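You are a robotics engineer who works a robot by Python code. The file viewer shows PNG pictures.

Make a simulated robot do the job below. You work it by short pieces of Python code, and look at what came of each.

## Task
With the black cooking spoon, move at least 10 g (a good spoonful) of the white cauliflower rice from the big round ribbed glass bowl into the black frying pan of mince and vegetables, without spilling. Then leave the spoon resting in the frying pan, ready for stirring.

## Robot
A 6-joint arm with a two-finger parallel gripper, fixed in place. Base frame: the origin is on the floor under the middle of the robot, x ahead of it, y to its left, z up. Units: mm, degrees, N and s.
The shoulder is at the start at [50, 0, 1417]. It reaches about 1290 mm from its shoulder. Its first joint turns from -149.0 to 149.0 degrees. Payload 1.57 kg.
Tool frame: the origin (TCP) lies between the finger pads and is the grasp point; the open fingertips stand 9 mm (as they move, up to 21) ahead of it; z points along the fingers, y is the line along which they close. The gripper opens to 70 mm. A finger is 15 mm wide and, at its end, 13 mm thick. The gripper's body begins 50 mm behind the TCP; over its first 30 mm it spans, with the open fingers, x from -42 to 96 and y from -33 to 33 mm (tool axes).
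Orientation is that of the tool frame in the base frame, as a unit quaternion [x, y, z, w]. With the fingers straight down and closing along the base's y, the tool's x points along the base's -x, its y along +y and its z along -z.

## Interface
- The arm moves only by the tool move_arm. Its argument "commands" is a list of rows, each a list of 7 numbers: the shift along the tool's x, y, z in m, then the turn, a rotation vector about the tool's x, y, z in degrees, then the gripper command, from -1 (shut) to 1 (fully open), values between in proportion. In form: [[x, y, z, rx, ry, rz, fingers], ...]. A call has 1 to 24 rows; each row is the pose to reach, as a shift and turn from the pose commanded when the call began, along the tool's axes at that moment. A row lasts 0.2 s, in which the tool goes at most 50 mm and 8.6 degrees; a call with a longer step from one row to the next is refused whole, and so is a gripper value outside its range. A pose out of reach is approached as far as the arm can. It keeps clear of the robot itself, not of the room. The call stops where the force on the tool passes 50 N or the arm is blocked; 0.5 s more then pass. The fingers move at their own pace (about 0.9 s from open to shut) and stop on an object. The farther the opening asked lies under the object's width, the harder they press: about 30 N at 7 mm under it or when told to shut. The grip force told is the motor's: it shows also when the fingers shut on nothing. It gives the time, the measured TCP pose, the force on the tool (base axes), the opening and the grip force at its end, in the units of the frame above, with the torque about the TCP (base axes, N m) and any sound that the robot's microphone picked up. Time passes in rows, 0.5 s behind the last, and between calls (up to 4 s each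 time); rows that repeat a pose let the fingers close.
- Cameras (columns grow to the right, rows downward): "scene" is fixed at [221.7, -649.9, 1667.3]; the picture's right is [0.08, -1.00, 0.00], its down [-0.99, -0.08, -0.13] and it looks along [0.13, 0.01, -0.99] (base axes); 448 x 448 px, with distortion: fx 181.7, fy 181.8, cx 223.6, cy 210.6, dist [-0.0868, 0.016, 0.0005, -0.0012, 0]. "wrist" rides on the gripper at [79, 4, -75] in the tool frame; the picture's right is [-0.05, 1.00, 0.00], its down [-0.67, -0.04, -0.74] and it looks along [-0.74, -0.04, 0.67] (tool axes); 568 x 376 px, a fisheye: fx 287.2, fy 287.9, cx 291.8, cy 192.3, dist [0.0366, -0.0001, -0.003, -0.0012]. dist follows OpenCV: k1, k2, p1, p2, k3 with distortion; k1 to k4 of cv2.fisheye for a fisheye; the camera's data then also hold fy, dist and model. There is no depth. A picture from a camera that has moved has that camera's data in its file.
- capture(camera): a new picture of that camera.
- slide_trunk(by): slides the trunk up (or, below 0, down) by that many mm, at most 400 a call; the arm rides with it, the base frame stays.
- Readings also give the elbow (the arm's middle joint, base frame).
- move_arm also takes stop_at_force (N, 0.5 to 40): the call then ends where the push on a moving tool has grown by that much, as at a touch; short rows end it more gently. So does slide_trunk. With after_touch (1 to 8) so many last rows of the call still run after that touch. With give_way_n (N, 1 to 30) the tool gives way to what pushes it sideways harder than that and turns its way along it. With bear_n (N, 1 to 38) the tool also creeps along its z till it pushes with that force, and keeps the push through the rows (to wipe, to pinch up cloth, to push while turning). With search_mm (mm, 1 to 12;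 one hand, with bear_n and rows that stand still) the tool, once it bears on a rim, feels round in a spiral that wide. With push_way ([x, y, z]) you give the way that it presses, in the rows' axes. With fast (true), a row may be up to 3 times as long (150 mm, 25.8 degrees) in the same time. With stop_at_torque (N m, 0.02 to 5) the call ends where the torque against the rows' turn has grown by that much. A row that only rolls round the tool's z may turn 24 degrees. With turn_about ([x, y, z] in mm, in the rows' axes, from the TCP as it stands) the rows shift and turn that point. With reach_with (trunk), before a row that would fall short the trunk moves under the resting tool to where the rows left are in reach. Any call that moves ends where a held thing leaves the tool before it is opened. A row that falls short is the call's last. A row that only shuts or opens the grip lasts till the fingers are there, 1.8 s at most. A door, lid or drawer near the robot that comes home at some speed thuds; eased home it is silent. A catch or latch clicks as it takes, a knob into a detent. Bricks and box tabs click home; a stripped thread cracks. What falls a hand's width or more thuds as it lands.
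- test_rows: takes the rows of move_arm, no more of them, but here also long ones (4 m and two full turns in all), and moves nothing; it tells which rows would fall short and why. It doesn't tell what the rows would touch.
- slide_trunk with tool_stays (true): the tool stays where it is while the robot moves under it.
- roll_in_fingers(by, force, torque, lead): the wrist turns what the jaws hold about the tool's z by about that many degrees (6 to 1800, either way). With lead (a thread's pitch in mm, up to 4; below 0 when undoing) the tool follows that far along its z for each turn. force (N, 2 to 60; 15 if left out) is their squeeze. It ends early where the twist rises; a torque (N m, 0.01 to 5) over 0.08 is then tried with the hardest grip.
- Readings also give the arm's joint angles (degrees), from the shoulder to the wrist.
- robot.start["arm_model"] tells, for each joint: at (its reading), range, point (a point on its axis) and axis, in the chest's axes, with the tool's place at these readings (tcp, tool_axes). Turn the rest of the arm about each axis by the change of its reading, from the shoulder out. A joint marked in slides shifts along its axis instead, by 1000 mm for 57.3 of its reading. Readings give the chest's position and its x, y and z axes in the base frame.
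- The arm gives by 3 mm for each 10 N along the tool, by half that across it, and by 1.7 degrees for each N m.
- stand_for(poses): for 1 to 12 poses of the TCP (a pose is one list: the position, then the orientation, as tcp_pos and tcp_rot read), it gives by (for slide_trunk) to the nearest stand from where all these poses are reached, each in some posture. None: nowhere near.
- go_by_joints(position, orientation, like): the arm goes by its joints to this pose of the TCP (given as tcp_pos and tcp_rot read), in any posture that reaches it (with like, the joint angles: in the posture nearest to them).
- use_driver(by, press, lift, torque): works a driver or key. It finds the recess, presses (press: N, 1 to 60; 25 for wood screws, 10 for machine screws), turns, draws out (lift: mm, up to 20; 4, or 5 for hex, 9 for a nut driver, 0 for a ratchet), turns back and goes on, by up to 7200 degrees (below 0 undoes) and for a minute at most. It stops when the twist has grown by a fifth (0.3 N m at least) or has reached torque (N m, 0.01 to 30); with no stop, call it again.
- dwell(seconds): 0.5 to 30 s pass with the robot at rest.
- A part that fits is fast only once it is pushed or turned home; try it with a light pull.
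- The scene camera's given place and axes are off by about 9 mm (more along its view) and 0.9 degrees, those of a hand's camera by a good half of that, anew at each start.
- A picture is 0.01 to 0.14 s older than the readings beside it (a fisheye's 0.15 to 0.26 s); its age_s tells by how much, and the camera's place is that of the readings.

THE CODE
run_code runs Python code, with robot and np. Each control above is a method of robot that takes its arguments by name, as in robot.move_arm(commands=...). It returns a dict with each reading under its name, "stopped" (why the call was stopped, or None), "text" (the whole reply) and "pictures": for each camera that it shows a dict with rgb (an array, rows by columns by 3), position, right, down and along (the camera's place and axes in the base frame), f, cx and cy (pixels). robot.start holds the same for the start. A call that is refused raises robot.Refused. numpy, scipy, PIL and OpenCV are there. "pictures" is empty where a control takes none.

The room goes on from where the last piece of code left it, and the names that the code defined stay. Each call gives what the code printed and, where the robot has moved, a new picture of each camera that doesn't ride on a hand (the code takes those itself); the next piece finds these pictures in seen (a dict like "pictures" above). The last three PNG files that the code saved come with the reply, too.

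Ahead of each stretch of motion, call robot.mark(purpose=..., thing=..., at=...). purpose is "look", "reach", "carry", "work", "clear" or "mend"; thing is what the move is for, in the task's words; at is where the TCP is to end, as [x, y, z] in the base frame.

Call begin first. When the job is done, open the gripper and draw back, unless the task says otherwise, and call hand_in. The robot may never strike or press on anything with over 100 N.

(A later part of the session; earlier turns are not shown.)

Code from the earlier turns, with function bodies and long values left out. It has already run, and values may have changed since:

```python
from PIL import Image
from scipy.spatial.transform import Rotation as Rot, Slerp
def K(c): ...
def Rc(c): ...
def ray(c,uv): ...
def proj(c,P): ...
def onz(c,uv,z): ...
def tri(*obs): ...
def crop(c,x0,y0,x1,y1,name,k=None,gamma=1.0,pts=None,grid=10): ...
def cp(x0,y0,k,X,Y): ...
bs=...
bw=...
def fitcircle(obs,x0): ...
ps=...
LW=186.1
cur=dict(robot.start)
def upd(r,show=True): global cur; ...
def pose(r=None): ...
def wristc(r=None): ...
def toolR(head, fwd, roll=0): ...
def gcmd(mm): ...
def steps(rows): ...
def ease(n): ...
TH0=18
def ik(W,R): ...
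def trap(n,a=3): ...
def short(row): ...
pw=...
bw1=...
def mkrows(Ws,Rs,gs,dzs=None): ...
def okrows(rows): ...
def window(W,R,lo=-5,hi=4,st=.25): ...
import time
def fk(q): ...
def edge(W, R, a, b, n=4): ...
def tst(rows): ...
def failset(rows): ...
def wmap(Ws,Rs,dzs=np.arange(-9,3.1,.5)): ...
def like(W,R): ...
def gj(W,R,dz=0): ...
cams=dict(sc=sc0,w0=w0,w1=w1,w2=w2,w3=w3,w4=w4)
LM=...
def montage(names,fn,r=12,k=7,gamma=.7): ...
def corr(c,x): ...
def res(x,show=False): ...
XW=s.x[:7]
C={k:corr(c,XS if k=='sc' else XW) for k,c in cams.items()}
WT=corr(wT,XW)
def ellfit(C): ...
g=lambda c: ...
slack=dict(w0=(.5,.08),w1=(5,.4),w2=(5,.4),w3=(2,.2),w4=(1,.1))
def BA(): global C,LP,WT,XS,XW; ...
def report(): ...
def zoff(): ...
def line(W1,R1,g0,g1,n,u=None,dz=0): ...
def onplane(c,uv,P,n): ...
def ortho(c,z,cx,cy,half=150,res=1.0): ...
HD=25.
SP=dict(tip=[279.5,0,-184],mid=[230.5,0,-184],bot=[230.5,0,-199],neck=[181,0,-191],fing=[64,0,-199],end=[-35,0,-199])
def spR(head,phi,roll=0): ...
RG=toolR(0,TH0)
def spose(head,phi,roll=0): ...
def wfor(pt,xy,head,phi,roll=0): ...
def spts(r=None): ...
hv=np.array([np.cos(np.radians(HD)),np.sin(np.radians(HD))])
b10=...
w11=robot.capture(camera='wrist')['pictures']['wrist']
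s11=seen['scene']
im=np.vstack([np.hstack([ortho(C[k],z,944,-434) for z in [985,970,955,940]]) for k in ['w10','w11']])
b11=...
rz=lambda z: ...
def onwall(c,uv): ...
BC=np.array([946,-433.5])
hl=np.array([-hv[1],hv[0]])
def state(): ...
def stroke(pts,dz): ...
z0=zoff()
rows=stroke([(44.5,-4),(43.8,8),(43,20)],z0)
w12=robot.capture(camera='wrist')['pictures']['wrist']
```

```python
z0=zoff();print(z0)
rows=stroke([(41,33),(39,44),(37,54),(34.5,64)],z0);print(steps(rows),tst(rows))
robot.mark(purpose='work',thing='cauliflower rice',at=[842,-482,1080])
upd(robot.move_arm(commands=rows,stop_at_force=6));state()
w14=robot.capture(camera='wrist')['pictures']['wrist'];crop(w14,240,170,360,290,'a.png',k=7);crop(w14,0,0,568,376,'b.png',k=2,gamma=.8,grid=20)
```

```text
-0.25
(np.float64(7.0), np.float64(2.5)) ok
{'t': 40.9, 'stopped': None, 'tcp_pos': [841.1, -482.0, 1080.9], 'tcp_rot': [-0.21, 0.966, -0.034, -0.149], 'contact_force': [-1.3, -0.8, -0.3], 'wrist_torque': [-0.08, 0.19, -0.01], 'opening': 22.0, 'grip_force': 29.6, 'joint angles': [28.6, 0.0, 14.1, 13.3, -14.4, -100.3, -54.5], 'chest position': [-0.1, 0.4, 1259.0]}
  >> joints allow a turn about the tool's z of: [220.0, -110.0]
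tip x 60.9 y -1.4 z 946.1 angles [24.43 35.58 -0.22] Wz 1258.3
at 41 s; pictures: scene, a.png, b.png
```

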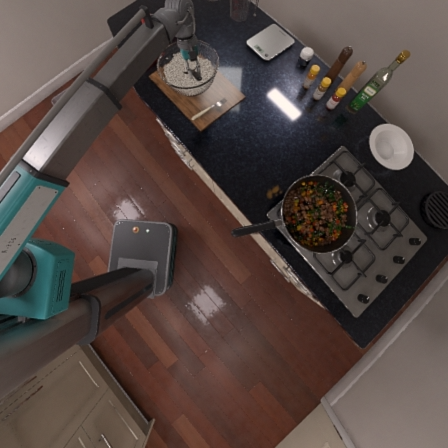

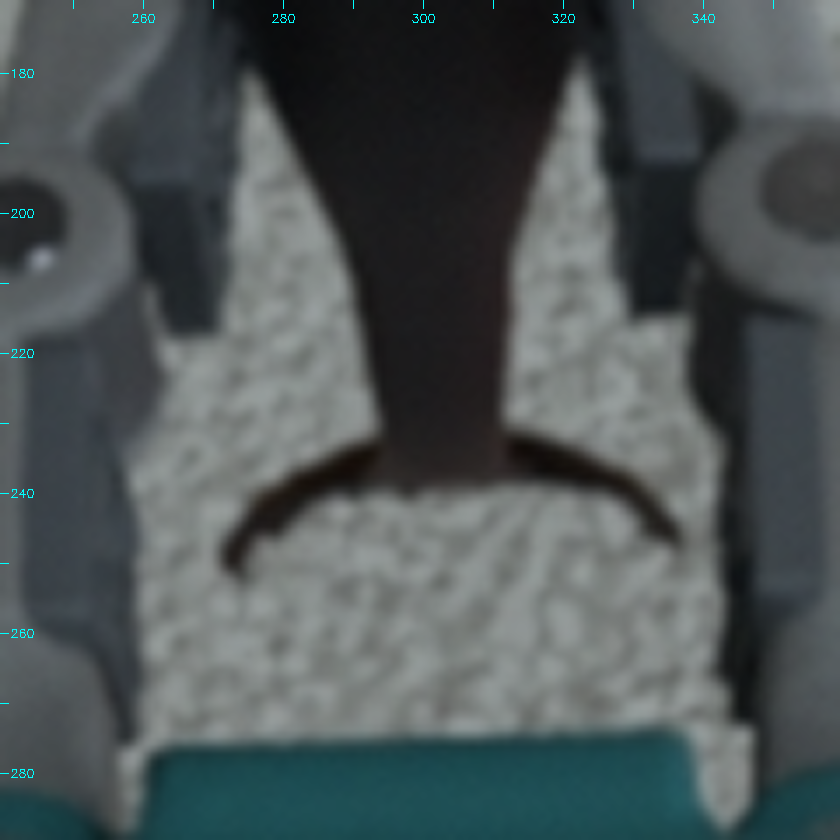

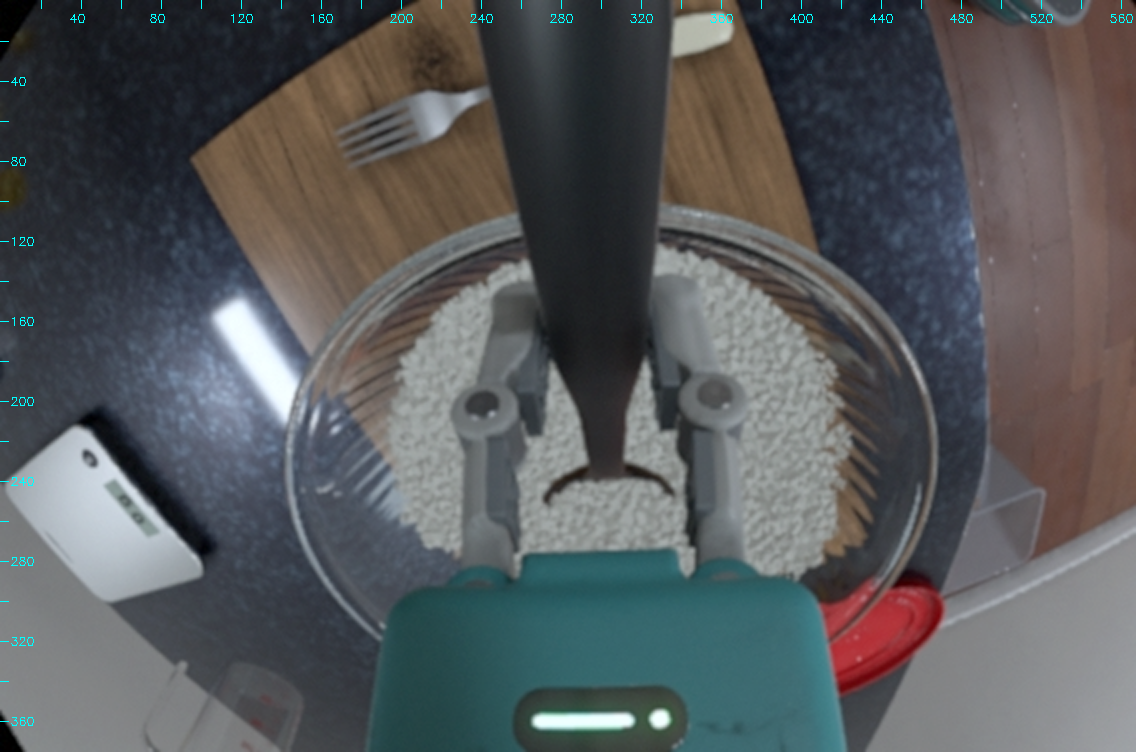

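```python
z0=zoff();print(z0)
rows=stroke([(32,72),(28.5,78),(25,81),(21.5,81),(18,79),(14.5,75),(11,70),(8,65),(5,60),(2.7,56),(1.2,54)],z0);print(steps(rows),tst(rows))
robot.mark(purpose='work',thing='cauliflower rice',at=[795,-504,1080])
upd(robot.move_arm(commands=rows,stop_at_force=6));state()
w15=robot.capture(camera='wrist')['pictures']['wrist'];crop(w15,240,170,360,290,'a.png',k=7);crop(w15,0,0,568,376,'b.png',k=2,gamma=.8,grid=20)
s15=robot.capture(camera='scene')['pictures']['scene'];crop(s15,140,10,240,110,'c.png',k=9)
```

```text
-0.25
(np.float64(8.5), np.float64(3.6)) ok
{'t': 48.6, 'stopped': None, 'tcp_pos': [794.0, -506.8, 1081.4], 'tcp_rot': [-0.216, 0.965, 0.034, 0.146], 'contact_force': [0.5, 0.4, -0.1], 'wrist_torque': [-0.03, 0.06, -0.01], 'opening': 22.0, 'grip_force': 29.8, 'joint angles': [37.4, 0.0, 11.6, 10.9, 15.3, -82.3, -63.6], 'chest position': [0.1, 0.5, 1259.4]}
  >> joints allow a turn about the tool's z of: [230.0, -100.0]
tip x 53.1 y -1.2 z 1071.4 angles [25.26  0.76  0.15] Wz 1259.1
at 49 s; pictures: scene, a.png, b.png, c.png
```

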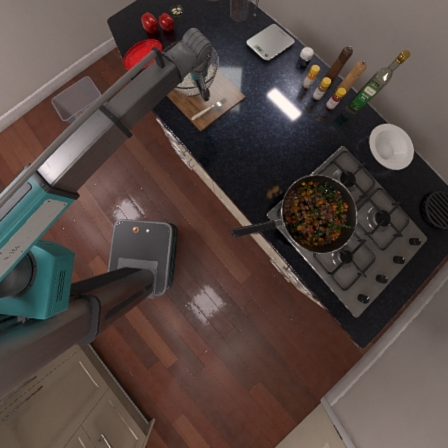

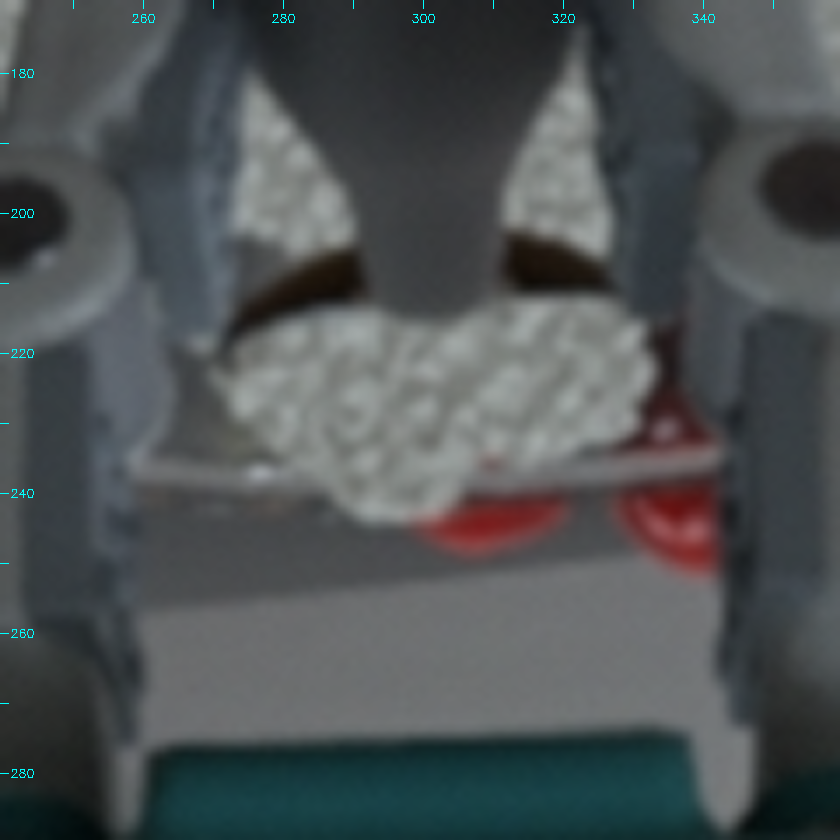

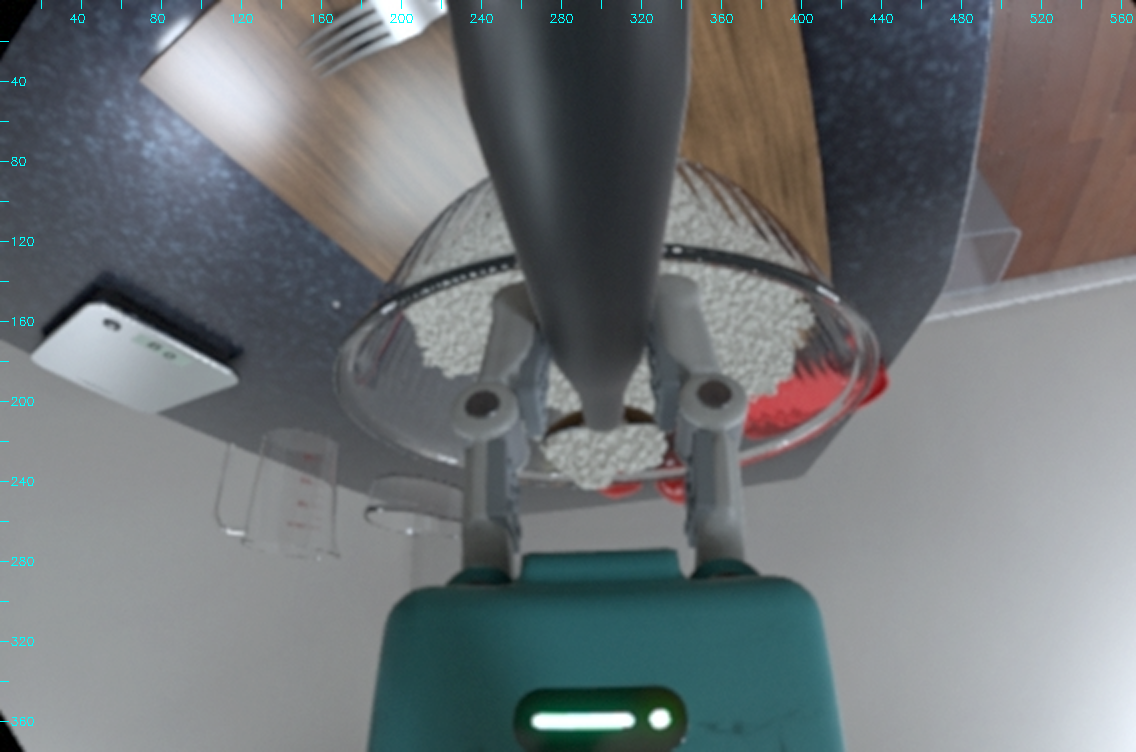

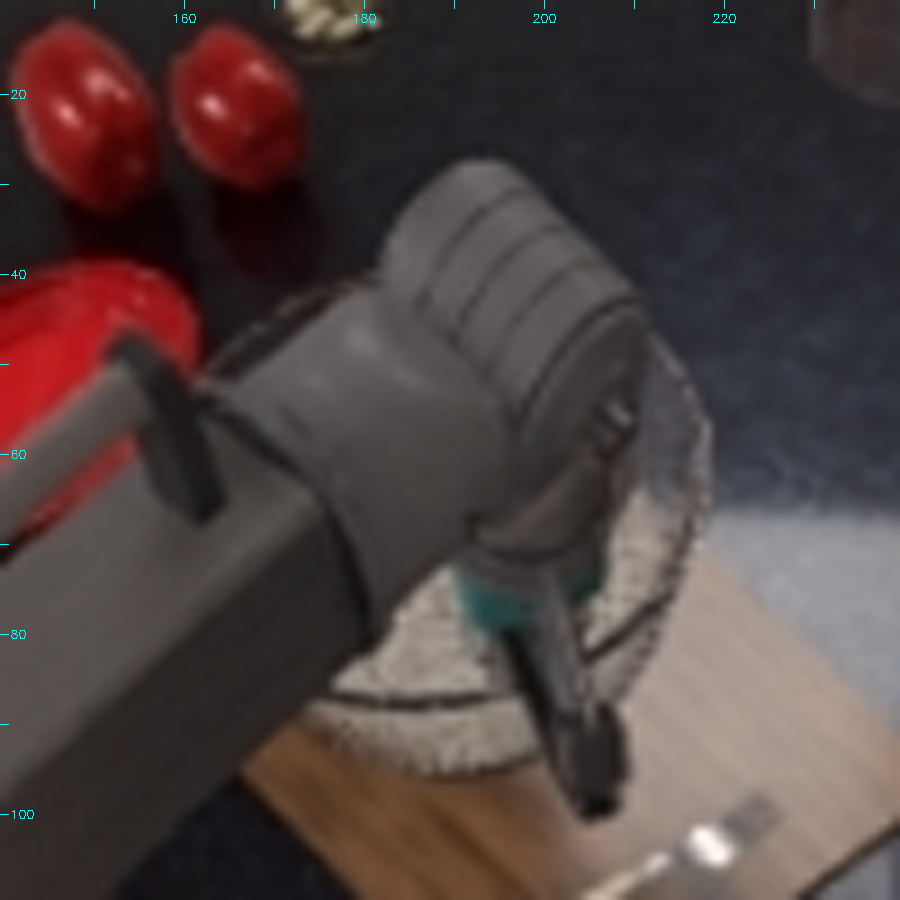

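```python
SP0={k:np.array(v,float) for k,v in SP.items()};RG0=toolR(0,TH0)
PIV=RG0.apply([0,0,LW+16])
def spoonmesh():
    pts=[]
    for a in np.linspace(0,2*np.pi,48,endpoint=False):
        for r in [1,.9,.75,.6,.4]:
            pts.append([230.5+49*r*np.cos(a),33*r*np.sin(a),-184-15*(1-r**2.4)])
    return np.array(pts)
SM=spoonmesh()
def intool(P,piv):
    Q=PIV+Rot.from_euler('y',piv,degrees=True).apply(P-PIV)
    return RG0.inv().apply(Q)-[0,0,LW]
for piv in [0,8,9,10,11,12]:
    uv=proj(WT,intool(SM,piv));print(piv,uv[:,1].min().round(1),uv[:,1].max().round(1),uv[:,0].min().round(1),uv[:,0].max().round(1))
print('seen top',cp(240,170,8,590,507),cp(240,170,7,520,231))
def setpiv(piv):
    global RG,SP,PV
    PV=piv;RG=toolR(0,TH0+piv)
    SP={k:RG.apply(intool(v,piv)+[0,0,LW]) for k,v in SP0.items()}
setpiv(10.3);print(SP);state()
z0=zoff();print(z0)
rows=stroke([(10,49),(8,49),(5.6,49),(3.2,49),(1.2,49),(0,49)],z0);print(steps(rows),tst(rows))
```

```text
0 235.8 262.8 271.8 339.1
8 214.3 237.3 271.8 337.5
9 211.7 234.2 271.8 337.4
10 209.0 231.0 271.8 337.2
11 206.3 227.9 271.7 337.0
12 203.6 224.7 271.7 336.8
seen top (313.25, 232.875) (313.7857142857143, 202.5)
{'tip': array([ 312.86,    0.  , -169.74]), 'mid': array([ 263.86,    0.  , -169.74]), 'bot': array([ 263.86,    0.  , -184.74]), 'neck': array([ 214.36,    0.  , -176.74]), 'fing': array([  97.36,    0.  , -184.74]), 'end': array([  -1.64,    0.  , -184.74])}
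tip x 50.6 y -1.1 z 1032.5 angles [25.28 11.06  0.15] Wz 1259.1
1.375
(np.float64(4.1), np.float64(2.4)) ok
at 49 s; pictures: scene
```

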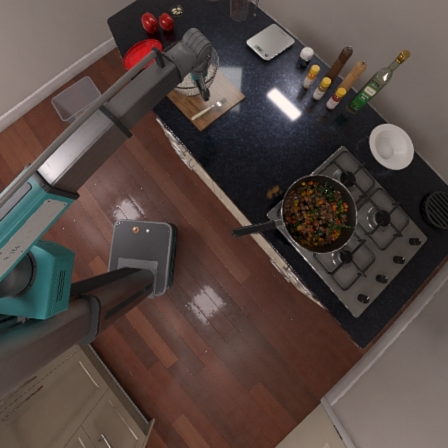

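```python
setpiv(11.3);state()
rows=stroke([(11.2,50),(9.4,50),(7,50),(4.6,50),(2.4,50),(0.8,50),(0,50)],z0);print(steps(rows),tst(rows))
robot.mark(purpose='work',thing='cauliflower rice',at=[796,-503,1097])
upd(robot.move_arm(commands=rows));state()
w16=robot.capture(camera='wrist')['pictures']['wrist'];crop(w16,240,170,360,290,'a.png',k=7);crop(w16,0,0,568,376,'b.png',k=2,gamma=.8,grid=20)
```

```text
tip x 50.0 y -1.1 z 1028.8 angles [25.29 12.06  0.15] Wz 1259.1
(np.float64(3.3), np.float64(2.4)) ok
{'t': 50.3, 'stopped': None, 'tcp_pos': [786.3, -505.7, 1096.9], 'tcp_rot': [-0.21, 0.945, 0.055, 0.246], 'contact_force': [0.1, 0.1, -1.3], 'wrist_torque': [-0.01, 0.05, 0.0], 'opening': 22.0, 'grip_force': 29.4, 'joint angles': [39.8, 0.0, 11.0, 10.3, 26.9, -78.2, -67.8], 'chest position': [0.7, -0.0, 1258.6]}
  >> joints allow a turn about the tool's z of: [240.0, -100.0]
tip x 49.6 y 2.3 z 1090.7 angles [25.07  0.11  0.04] Wz 1259.4
at 50 s; pictures: scene, a.png, b.png
```

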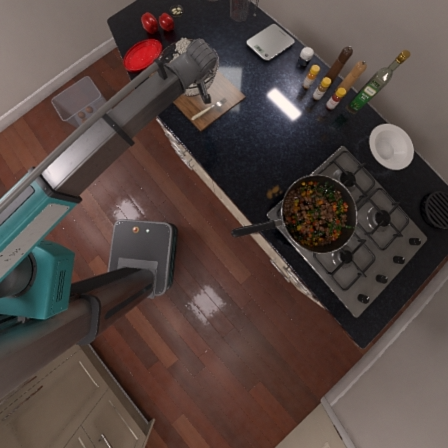

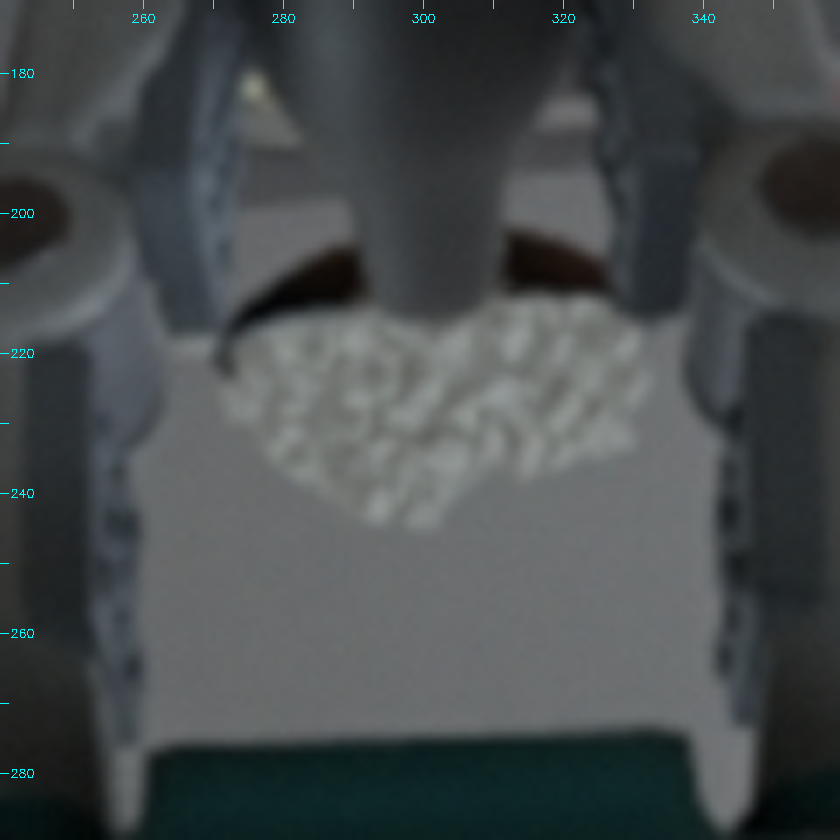

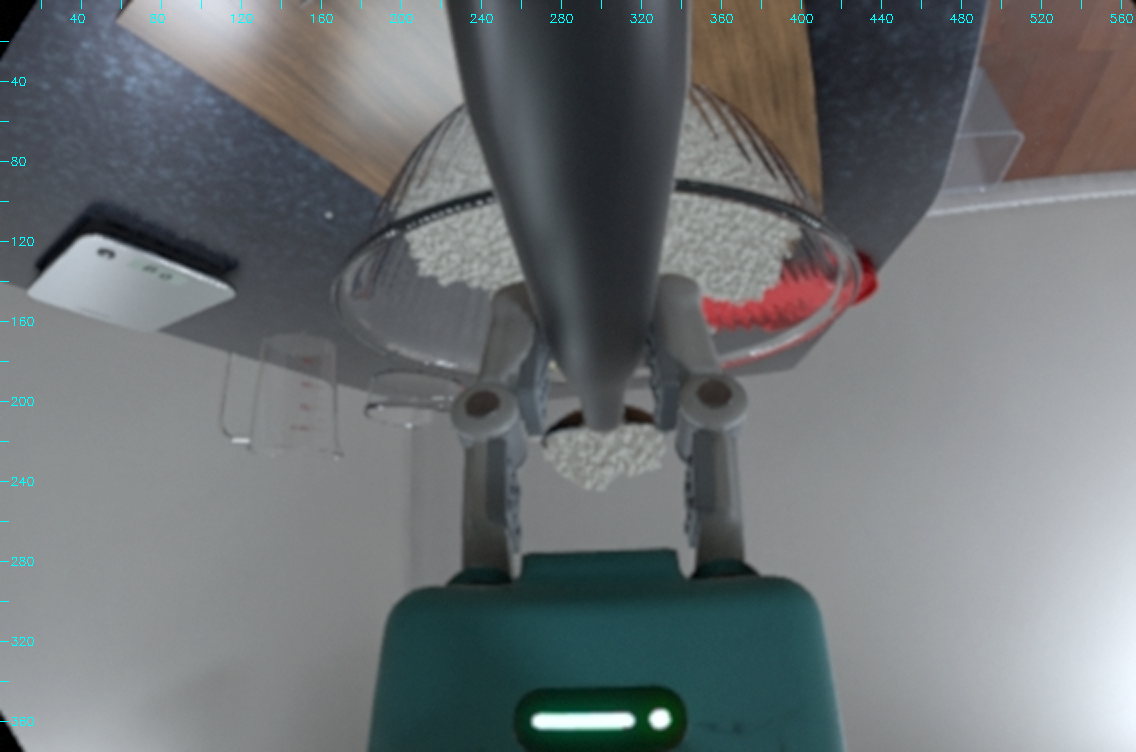

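```python
z0=zoff();print(z0)
W0=wristc();R0=pose()[1]
rows=mkrows([W0[:2]+hl*d for d in [-7,8,-8,0]],[R0]*4,[-1]*4,[z0]*4);print(steps(rows),tst(rows))
robot.mark(purpose='work',thing='cauliflower rice',at=[float(x) for x in pose()[0]])
upd(robot.move_arm(commands=rows));state()
w17=robot.capture(camera='wrist')['pictures']['wrist'];crop(w17,240,170,360,290,'a.png',k=7,gamma=.8)
PC=np.array([326,-1008.])
print('pan',fitcircle([(C['sc'],ps),(C['w1'],pw),(C['w2'],[(110,5),(106,28),(97,47),(84,61),(65,70),(42,74),(20,72),(3,65)])],[340,-1018,980,150]))
for H in [-10,-20,-27,-35]:
    W=wfor('mid',PC,H,0);print(H,W,ik(W,spose(H,0)),[ik(wfor('tip',PC,H,ph),spose(H,ph)) for ph in [60,70]])
```

```text
0.375
(np.float64(16.0), np.float64(0.0)) ok
{'t': 51.7, 'stopped': None, 'tcp_pos': [786.1, -505.9, 1096.1], 'tcp_rot': [-0.211, 0.944, 0.056, 0.246], 'contact_force': [-0.4, 0.6, -1.4], 'wrist_torque': [-0.01, 0.09, 0.0], 'opening': 22.0, 'grip_force': 29.8, 'joint angles': [39.7, 0.0, 11.0, 10.2, 26.9, -78.1, -67.8], 'chest position': [0.8, -0.2, 1258.7]}
  >> joints allow a turn about the tool's z of: [240.0, -100.0]
tip x 49.4 y 2.9 z 1090.1 angles [25.23  0.06  0.11] Wz 1258.5
pan (array([  326.26, -1008.54,  1008.38,   151.07]), np.float64(1.1975834690373022))
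-10 [  63.1  -961.64] [ 89.22 961.73  28.87 -84.75 -80.57] [array([  75.31, 1039.84,  -28.35, -102.31,  -68.43]), array([  72.27, 1067.36,  -37.28, -107.66,  -68.27])]
-20 [  75.15 -916.7 ] [ 88.43 917.04  27.56 -79.63 -70.98] [array([  75.25, 1037.95,  -26.01, -106.92,  -59.18]), array([  72.52, 1074.68,  -34.32, -113.38,  -59.83])]
-27 [  88.14 -886.81] [ 87.54 887.63  26.04 -76.07 -63.77] [array([  75.2 , 1036.76,  -23.87, -109.9 ,  -52.44]), array([  72.73, 1079.28,  -31.63, -117.08,  -53.53])]
-35 [ 107.33 -854.88] [ 86.16 856.8   23.61 -72.13 -54.93] [array([  75.13, 1035.55,  -20.94, -112.98,  -44.43]), array([  73.  , 1083.92,  -27.91, -120.92,  -45.87])]
at 52 s; pictures: scene, a.png
```

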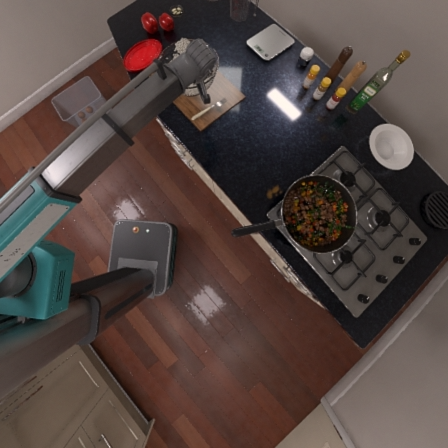

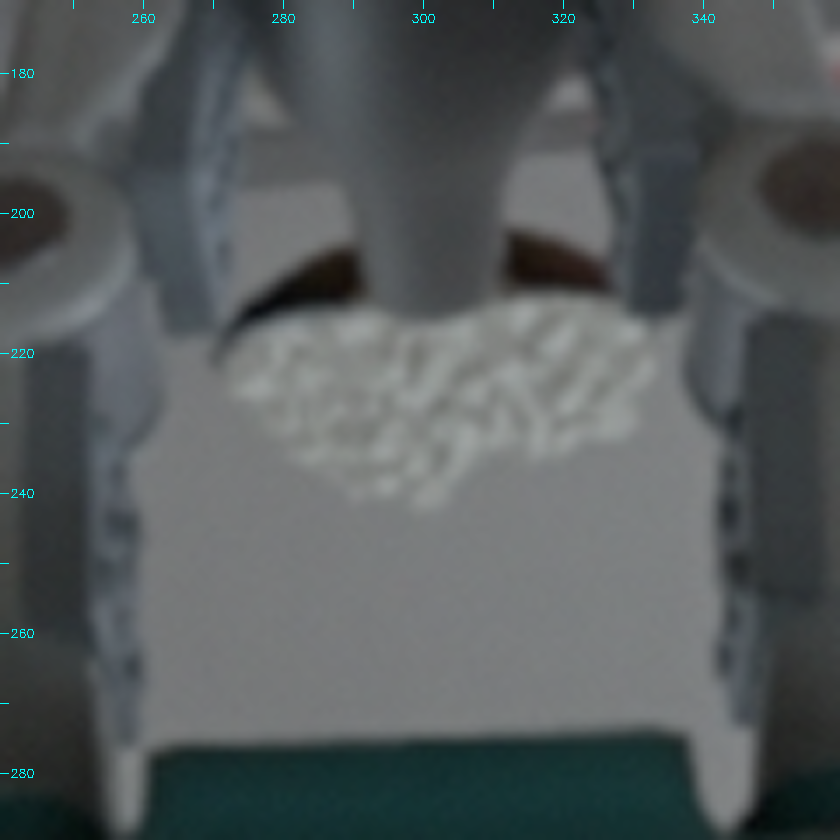

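```python
HP=-24.;Wp=wfor('mid',PC,HP,0);Rp=spose(HP,0)
q0=np.array(cur['joint angles']);q1=np.array(like(Wp,Rp));print(q1)
for x in np.linspace(0,1,5):
    p,R=fk(q0+(q1-q0)*x);p=p+cur['chest position'];P,e=spts(dict(tcp_pos=p,tcp_rot=R.as_quat()));print(P['bot'],P['end'],e)
pe=np.array([*Wp,wristc()[2]])+Rp.apply([0,0,LW])
robot.mark(purpose='carry',thing='cauliflower rice on the black cooking spoon',at=[float(x) for x in pe])
gj(Wp,Rp);print(spts())
w18=robot.capture(camera='wrist')['pictures']['wrist'];crop(w18,240,170,360,290,'a.png',k=7,gamma=.8);crop(w18,0,0,568,376,'b.png',k=2,gamma=.8,grid=20)
s18=robot.capture(camera='scene')['pictures']['scene'];crop(s18,140,20,380,290,'c.png',k=4,gamma=.8)
```

```text
[ 87.95   0.    12.44  11.64  26.76 -77.59 -66.92]
[ 945.84 -429.1  1075.58] [ 705.72 -542.38 1075.85] [25.25  0.06  0.04]
[ 844.56 -617.74 1075.65] [ 585.8  -677.2  1075.85] [12.94  0.04  0.03]
[ 703.59 -782.51 1075.73] [ 438.11 -785.41 1075.85] [0.63 0.03 0.02]
[ 528.56 -915.07 1075.81] [ 268.57 -861.29 1075.85] [-11.69   0.01   0.01]
[  326.83 -1008.42  1075.89] [  84.28 -900.44 1075.85] [-24.    -0.01   0.  ]
{'t': 56.1, 'stopped': None, 'tcp_pos': [165.1, -937.5, 1096.7], 'tcp_rot': [0.201, 0.946, -0.052, 0.248], 'contact_force': [0.3, 0.2, 0.2], 'wrist_torque': [0.04, 0.08, -0.01], 'opening': 22.0, 'grip_force': 29.6, 'joint angles': [88.0, 0.0, 12.4, 11.7, 26.8, -77.7, -66.9], 'chest position': [0.2, -0.1, 1258.5]}
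took 4.399999999999999 err [-0.23 -1.04  0.5 ] [ 0.04 -0.09  0.03]
({'tip': array([  370.59, -1028.86,  1091.21]), 'mid': array([  325.82, -1008.95,  1091.15]), 'bot': array([  325.84, -1008.94,  1076.15]), 'neck': array([ 280.6 , -988.84, 1084.1 ]), 'fing': array([ 173.7 , -941.29, 1075.97]), 'end': array([  83.24, -901.07, 1075.86])}, array([-23.97,  -0.06,   0.08]))
at 56 s; pictures: scene, a.png, b.png, c.png
```

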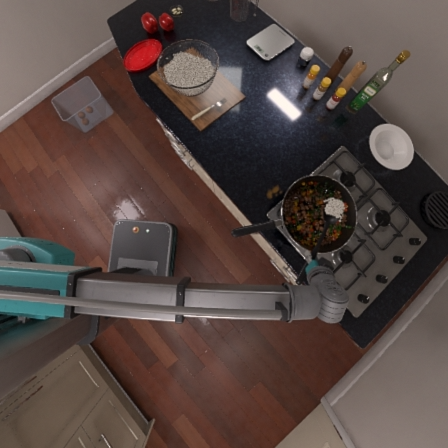

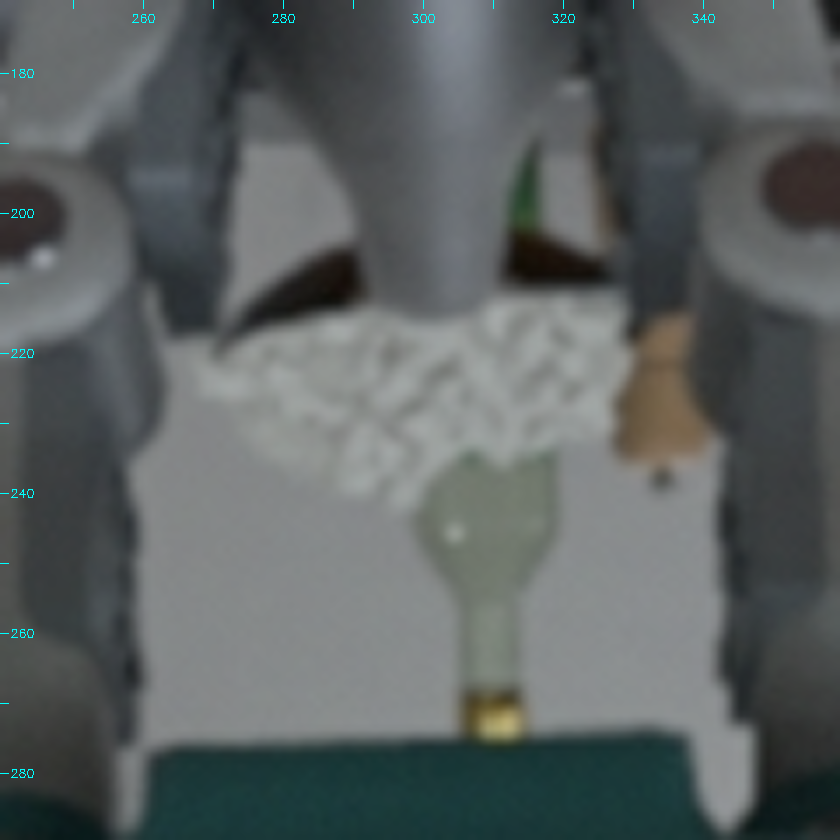

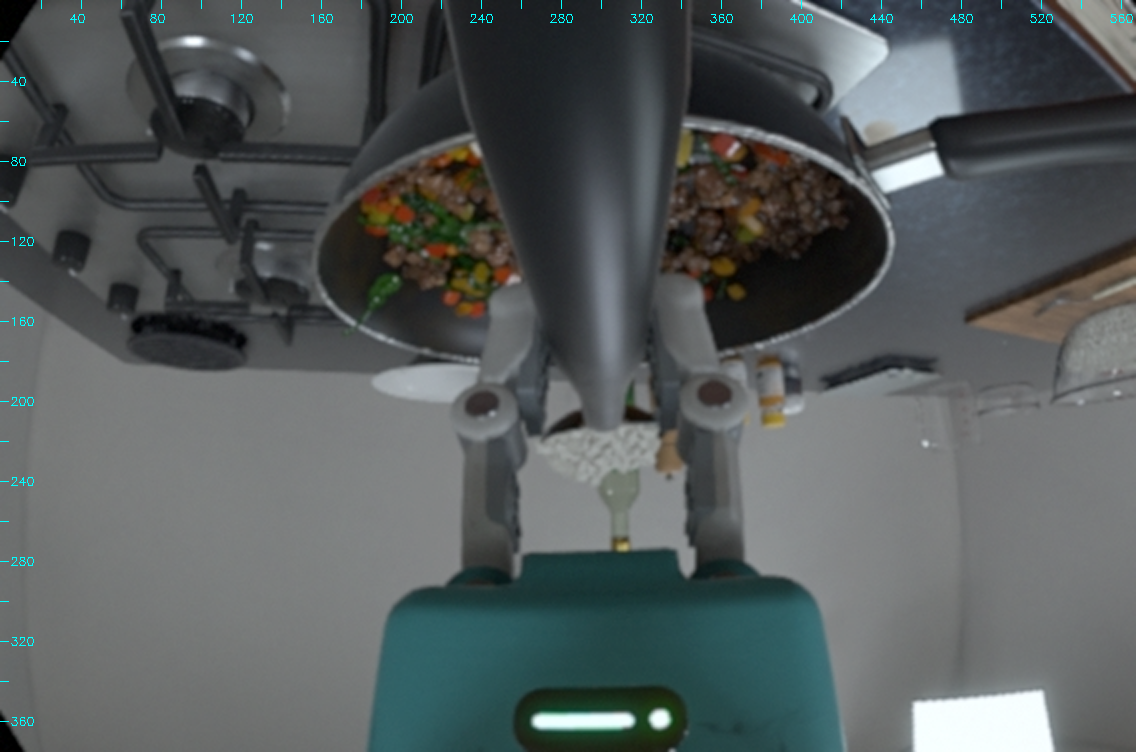

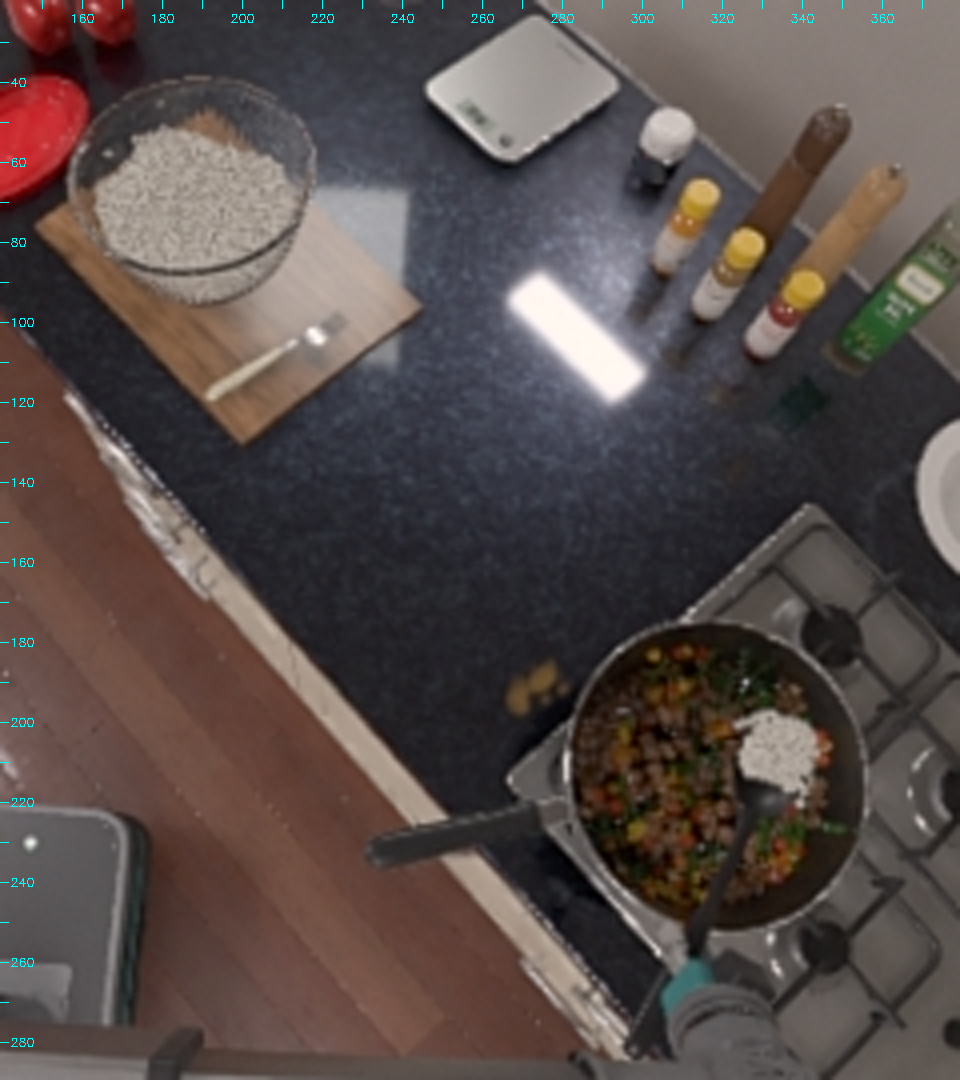

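```python
crop(s18,310,185,360,235,'a.png',k=18,gamma=.7,pts=proj(C['sc'],pose()[0]+pose()[1].apply(intool(SM[::5],PV))))
t0=time.time();before=[]
for i in range(4):
    r=robot.dwell(seconds=2.5);cur=r
    print({k:r[k] for k in r if 'force' in k or 'torque' in k},time.time()-t0);before.append(r)
w19=robot.capture(camera='wrist')['pictures']['wrist'];crop(w19,240,170,360,290,'b.png',k=7,gamma=.8)
```

```text
{'contact_force': [-0.3, 0.0, -0.6], 'mean force': [0.05, -0.09, -0.89], 'wrist_torque': [0.02, 0.06, 0.04], 'grip_force': 29.8} 3.870283603668213
{'contact_force': [0.9, 0.1, -0.1], 'mean force': [0.04, 0.01, -0.82], 'wrist_torque': [0.03, 0.07, -0.02], 'grip_force': 29.7} 7.419443130493164
{'contact_force': [0.0, -0.4, -0.7], 'mean force': [-0.09, -0.15, -0.86], 'wrist_torque': [0.05, 0.03, 0.02], 'grip_force': 29.9} 11.125571966171265
{'contact_force': [0.1, 0.3, 0.0], 'mean force': [0.21, 0.08, -0.97], 'wrist_torque': [0.05, 0.09, -0.03], 'grip_force': 29.7} 14.7439603805542
at 66 s; pictures: scene, a.png, b.png
```

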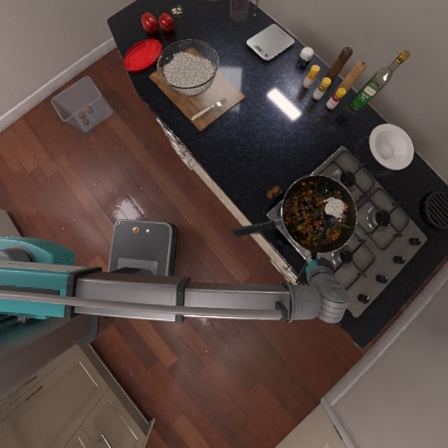

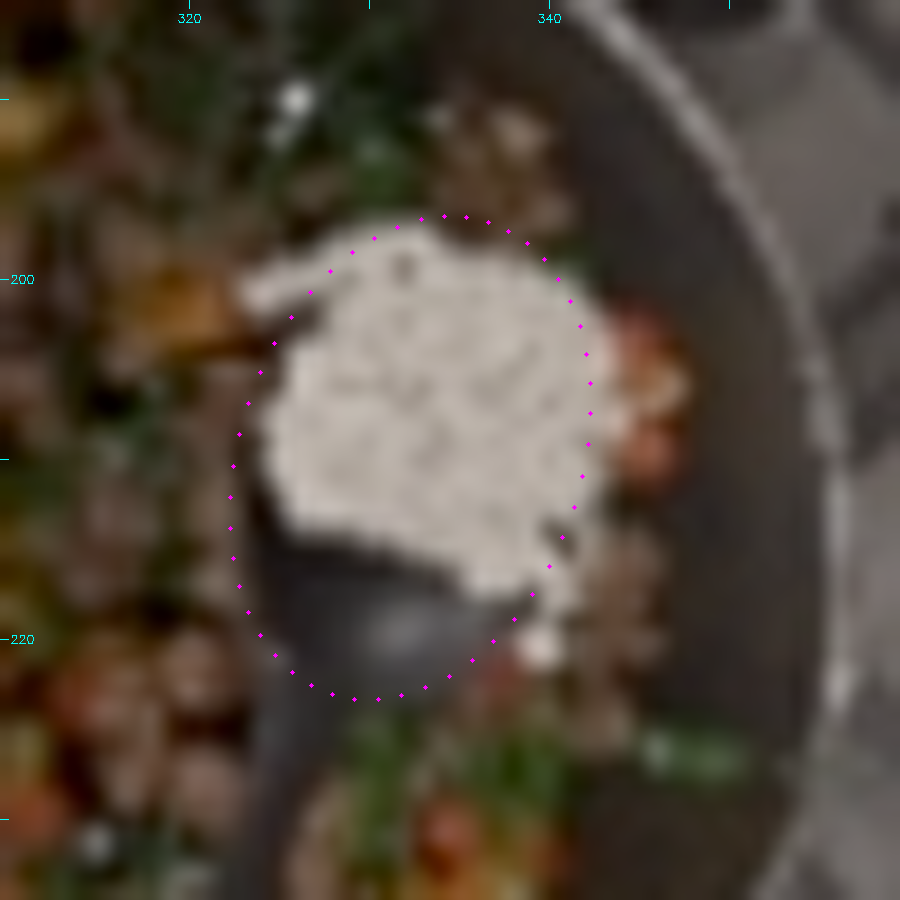

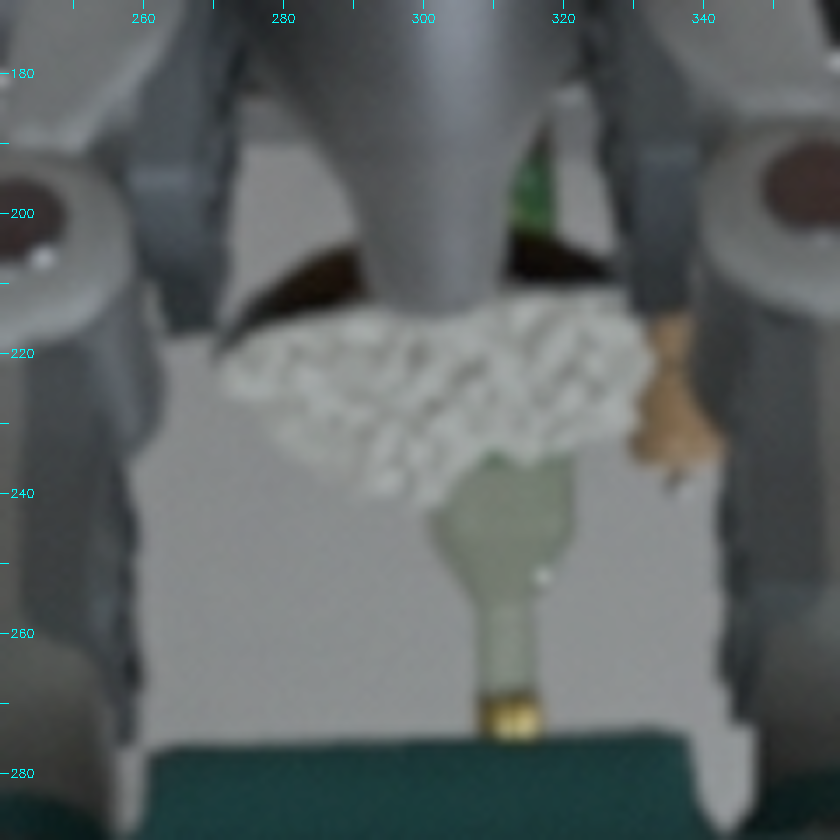

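```python
pv=np.array([np.cos(np.radians(HP)),np.sin(np.radians(HP))]);pl=np.array([-pv[1],pv[0]])
from scipy.interpolate import PchipInterpolator as PI
kt=[0,.18,.45,.72,1]
fphi=PI(kt,[0,15,24,35,45]);frho=PI(kt,[0,-9,-37,-64,-92]);fl=PI(kt,[0,10,22,28,30]);fx=PI(kt,[0,-5,-12,-15,-15])
def pourpose(x):
    ph,ro=float(fphi(x)),float(frho(x));return wfor('mid',PC+pl*fl(x)+pv*fx(x),HP,ph,ro),spose(HP,ph,ro)
n=18;u=trap(n,3);PP=[pourpose(x) for x in u];Wz=wristc()[2]
for W,R in PP[1::2]:
    p=np.array([*W,Wz])+R.apply([0,0,LW]);M=p+R.apply(intool(SM,PV));print(ik(W,R),'low',M[:,2].min().round(),'tcp',p)
z0=zoff();print(z0)
rows=mkrows([a for a,b in PP],[b for a,b in PP],[-1]*n,[z0]*n);print(steps(rows),tst(rows))
robot.mark(purpose='work',thing='cauliflower rice into the black frying pan',at=[float(x) for x in p])
upd(robot.move_arm(commands=rows));print(spts())
w20=robot.capture(camera='wrist')['pictures']['wrist'];crop(w20,0,0,568,376,'b.png',k=2,gamma=.8,grid=20)
s20=robot.capture(camera='scene')['pictures']['scene'];crop(s20,265,160,375,270,'c.png',k=9,gamma=.8)
```

```text
[ 86.86 899.04  20.97 -77.8  -65.69] low 1051.0 tcp [ 166.46 -933.39 1087.55]
[ 84.24 890.2    8.97 -76.02 -64.71] low 1010.0 tcp [ 171.94 -927.59 1079.01]
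[ 82.15 862.27  -0.35 -68.77 -66.85] low 998.0 tcp [ 175.92 -921.11 1083.93]
[ 80.29 828.85  -9.6  -59.11 -69.85] low 999.0 tcp [ 179.72 -915.63 1099.92]
[ 78.61 806.66 -18.86 -51.59 -72.58] low 1000.0 tcp [ 185.98 -913.43 1119.4 ]
[ 77.38 789.28 -27.15 -44.21 -76.3 ] low 1005.0 tcp [ 193.77 -913.33 1141.92]
[ 76.87 774.95 -33.14 -35.97 -81.66] low 1015.0 tcp [ 202.03 -914.96 1165.87]
[ 77.07 764.21 -35.54 -27.12 -89.71] low 1026.0 tcp [ 209.96 -917.32 1188.37]
[ 77.36 761.07 -34.76 -23.27 -94.59] low 1031.0 tcp [ 213.09 -918.61 1197.  ]
-0.25
(np.float64(12.7), np.float64(7.6)) ok
{'t': 70.1, 'stopped': None, 'tcp_pos': [214.0, -918.6, 1199.4], 'tcp_rot': [-0.282, 0.763, -0.542, -0.213], 'contact_force': [0.6, 0.3, -1.6], 'wrist_torque': [0.02, 0.02, -0.02], 'opening': 22.0, 'grip_force': 29.7, 'joint angles': [77.4, 0.0, 8.4, 7.8, -35.0, -23.2, -94.4], 'chest position': [0.4, -0.1, 1258.7]}
  >> joints allow a turn about the tool's z of: [260.0, -80.0]
({'tip': array([ 356.83, -988.98, 1040.5 ]), 'mid': array([ 325.23, -974.8 , 1075.16]), 'bot': array([ 319.47, -988.64, 1075.57]), 'neck': array([ 290.61, -966.93, 1110.36]), 'fing': array([ 212.08, -940.46, 1193.33]), 'end': array([ 148.23, -911.81, 1263.36])}, array([-24.17,  45.02, -92.22]))
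at 71 s; pictures: scene, b.png, c.png
```

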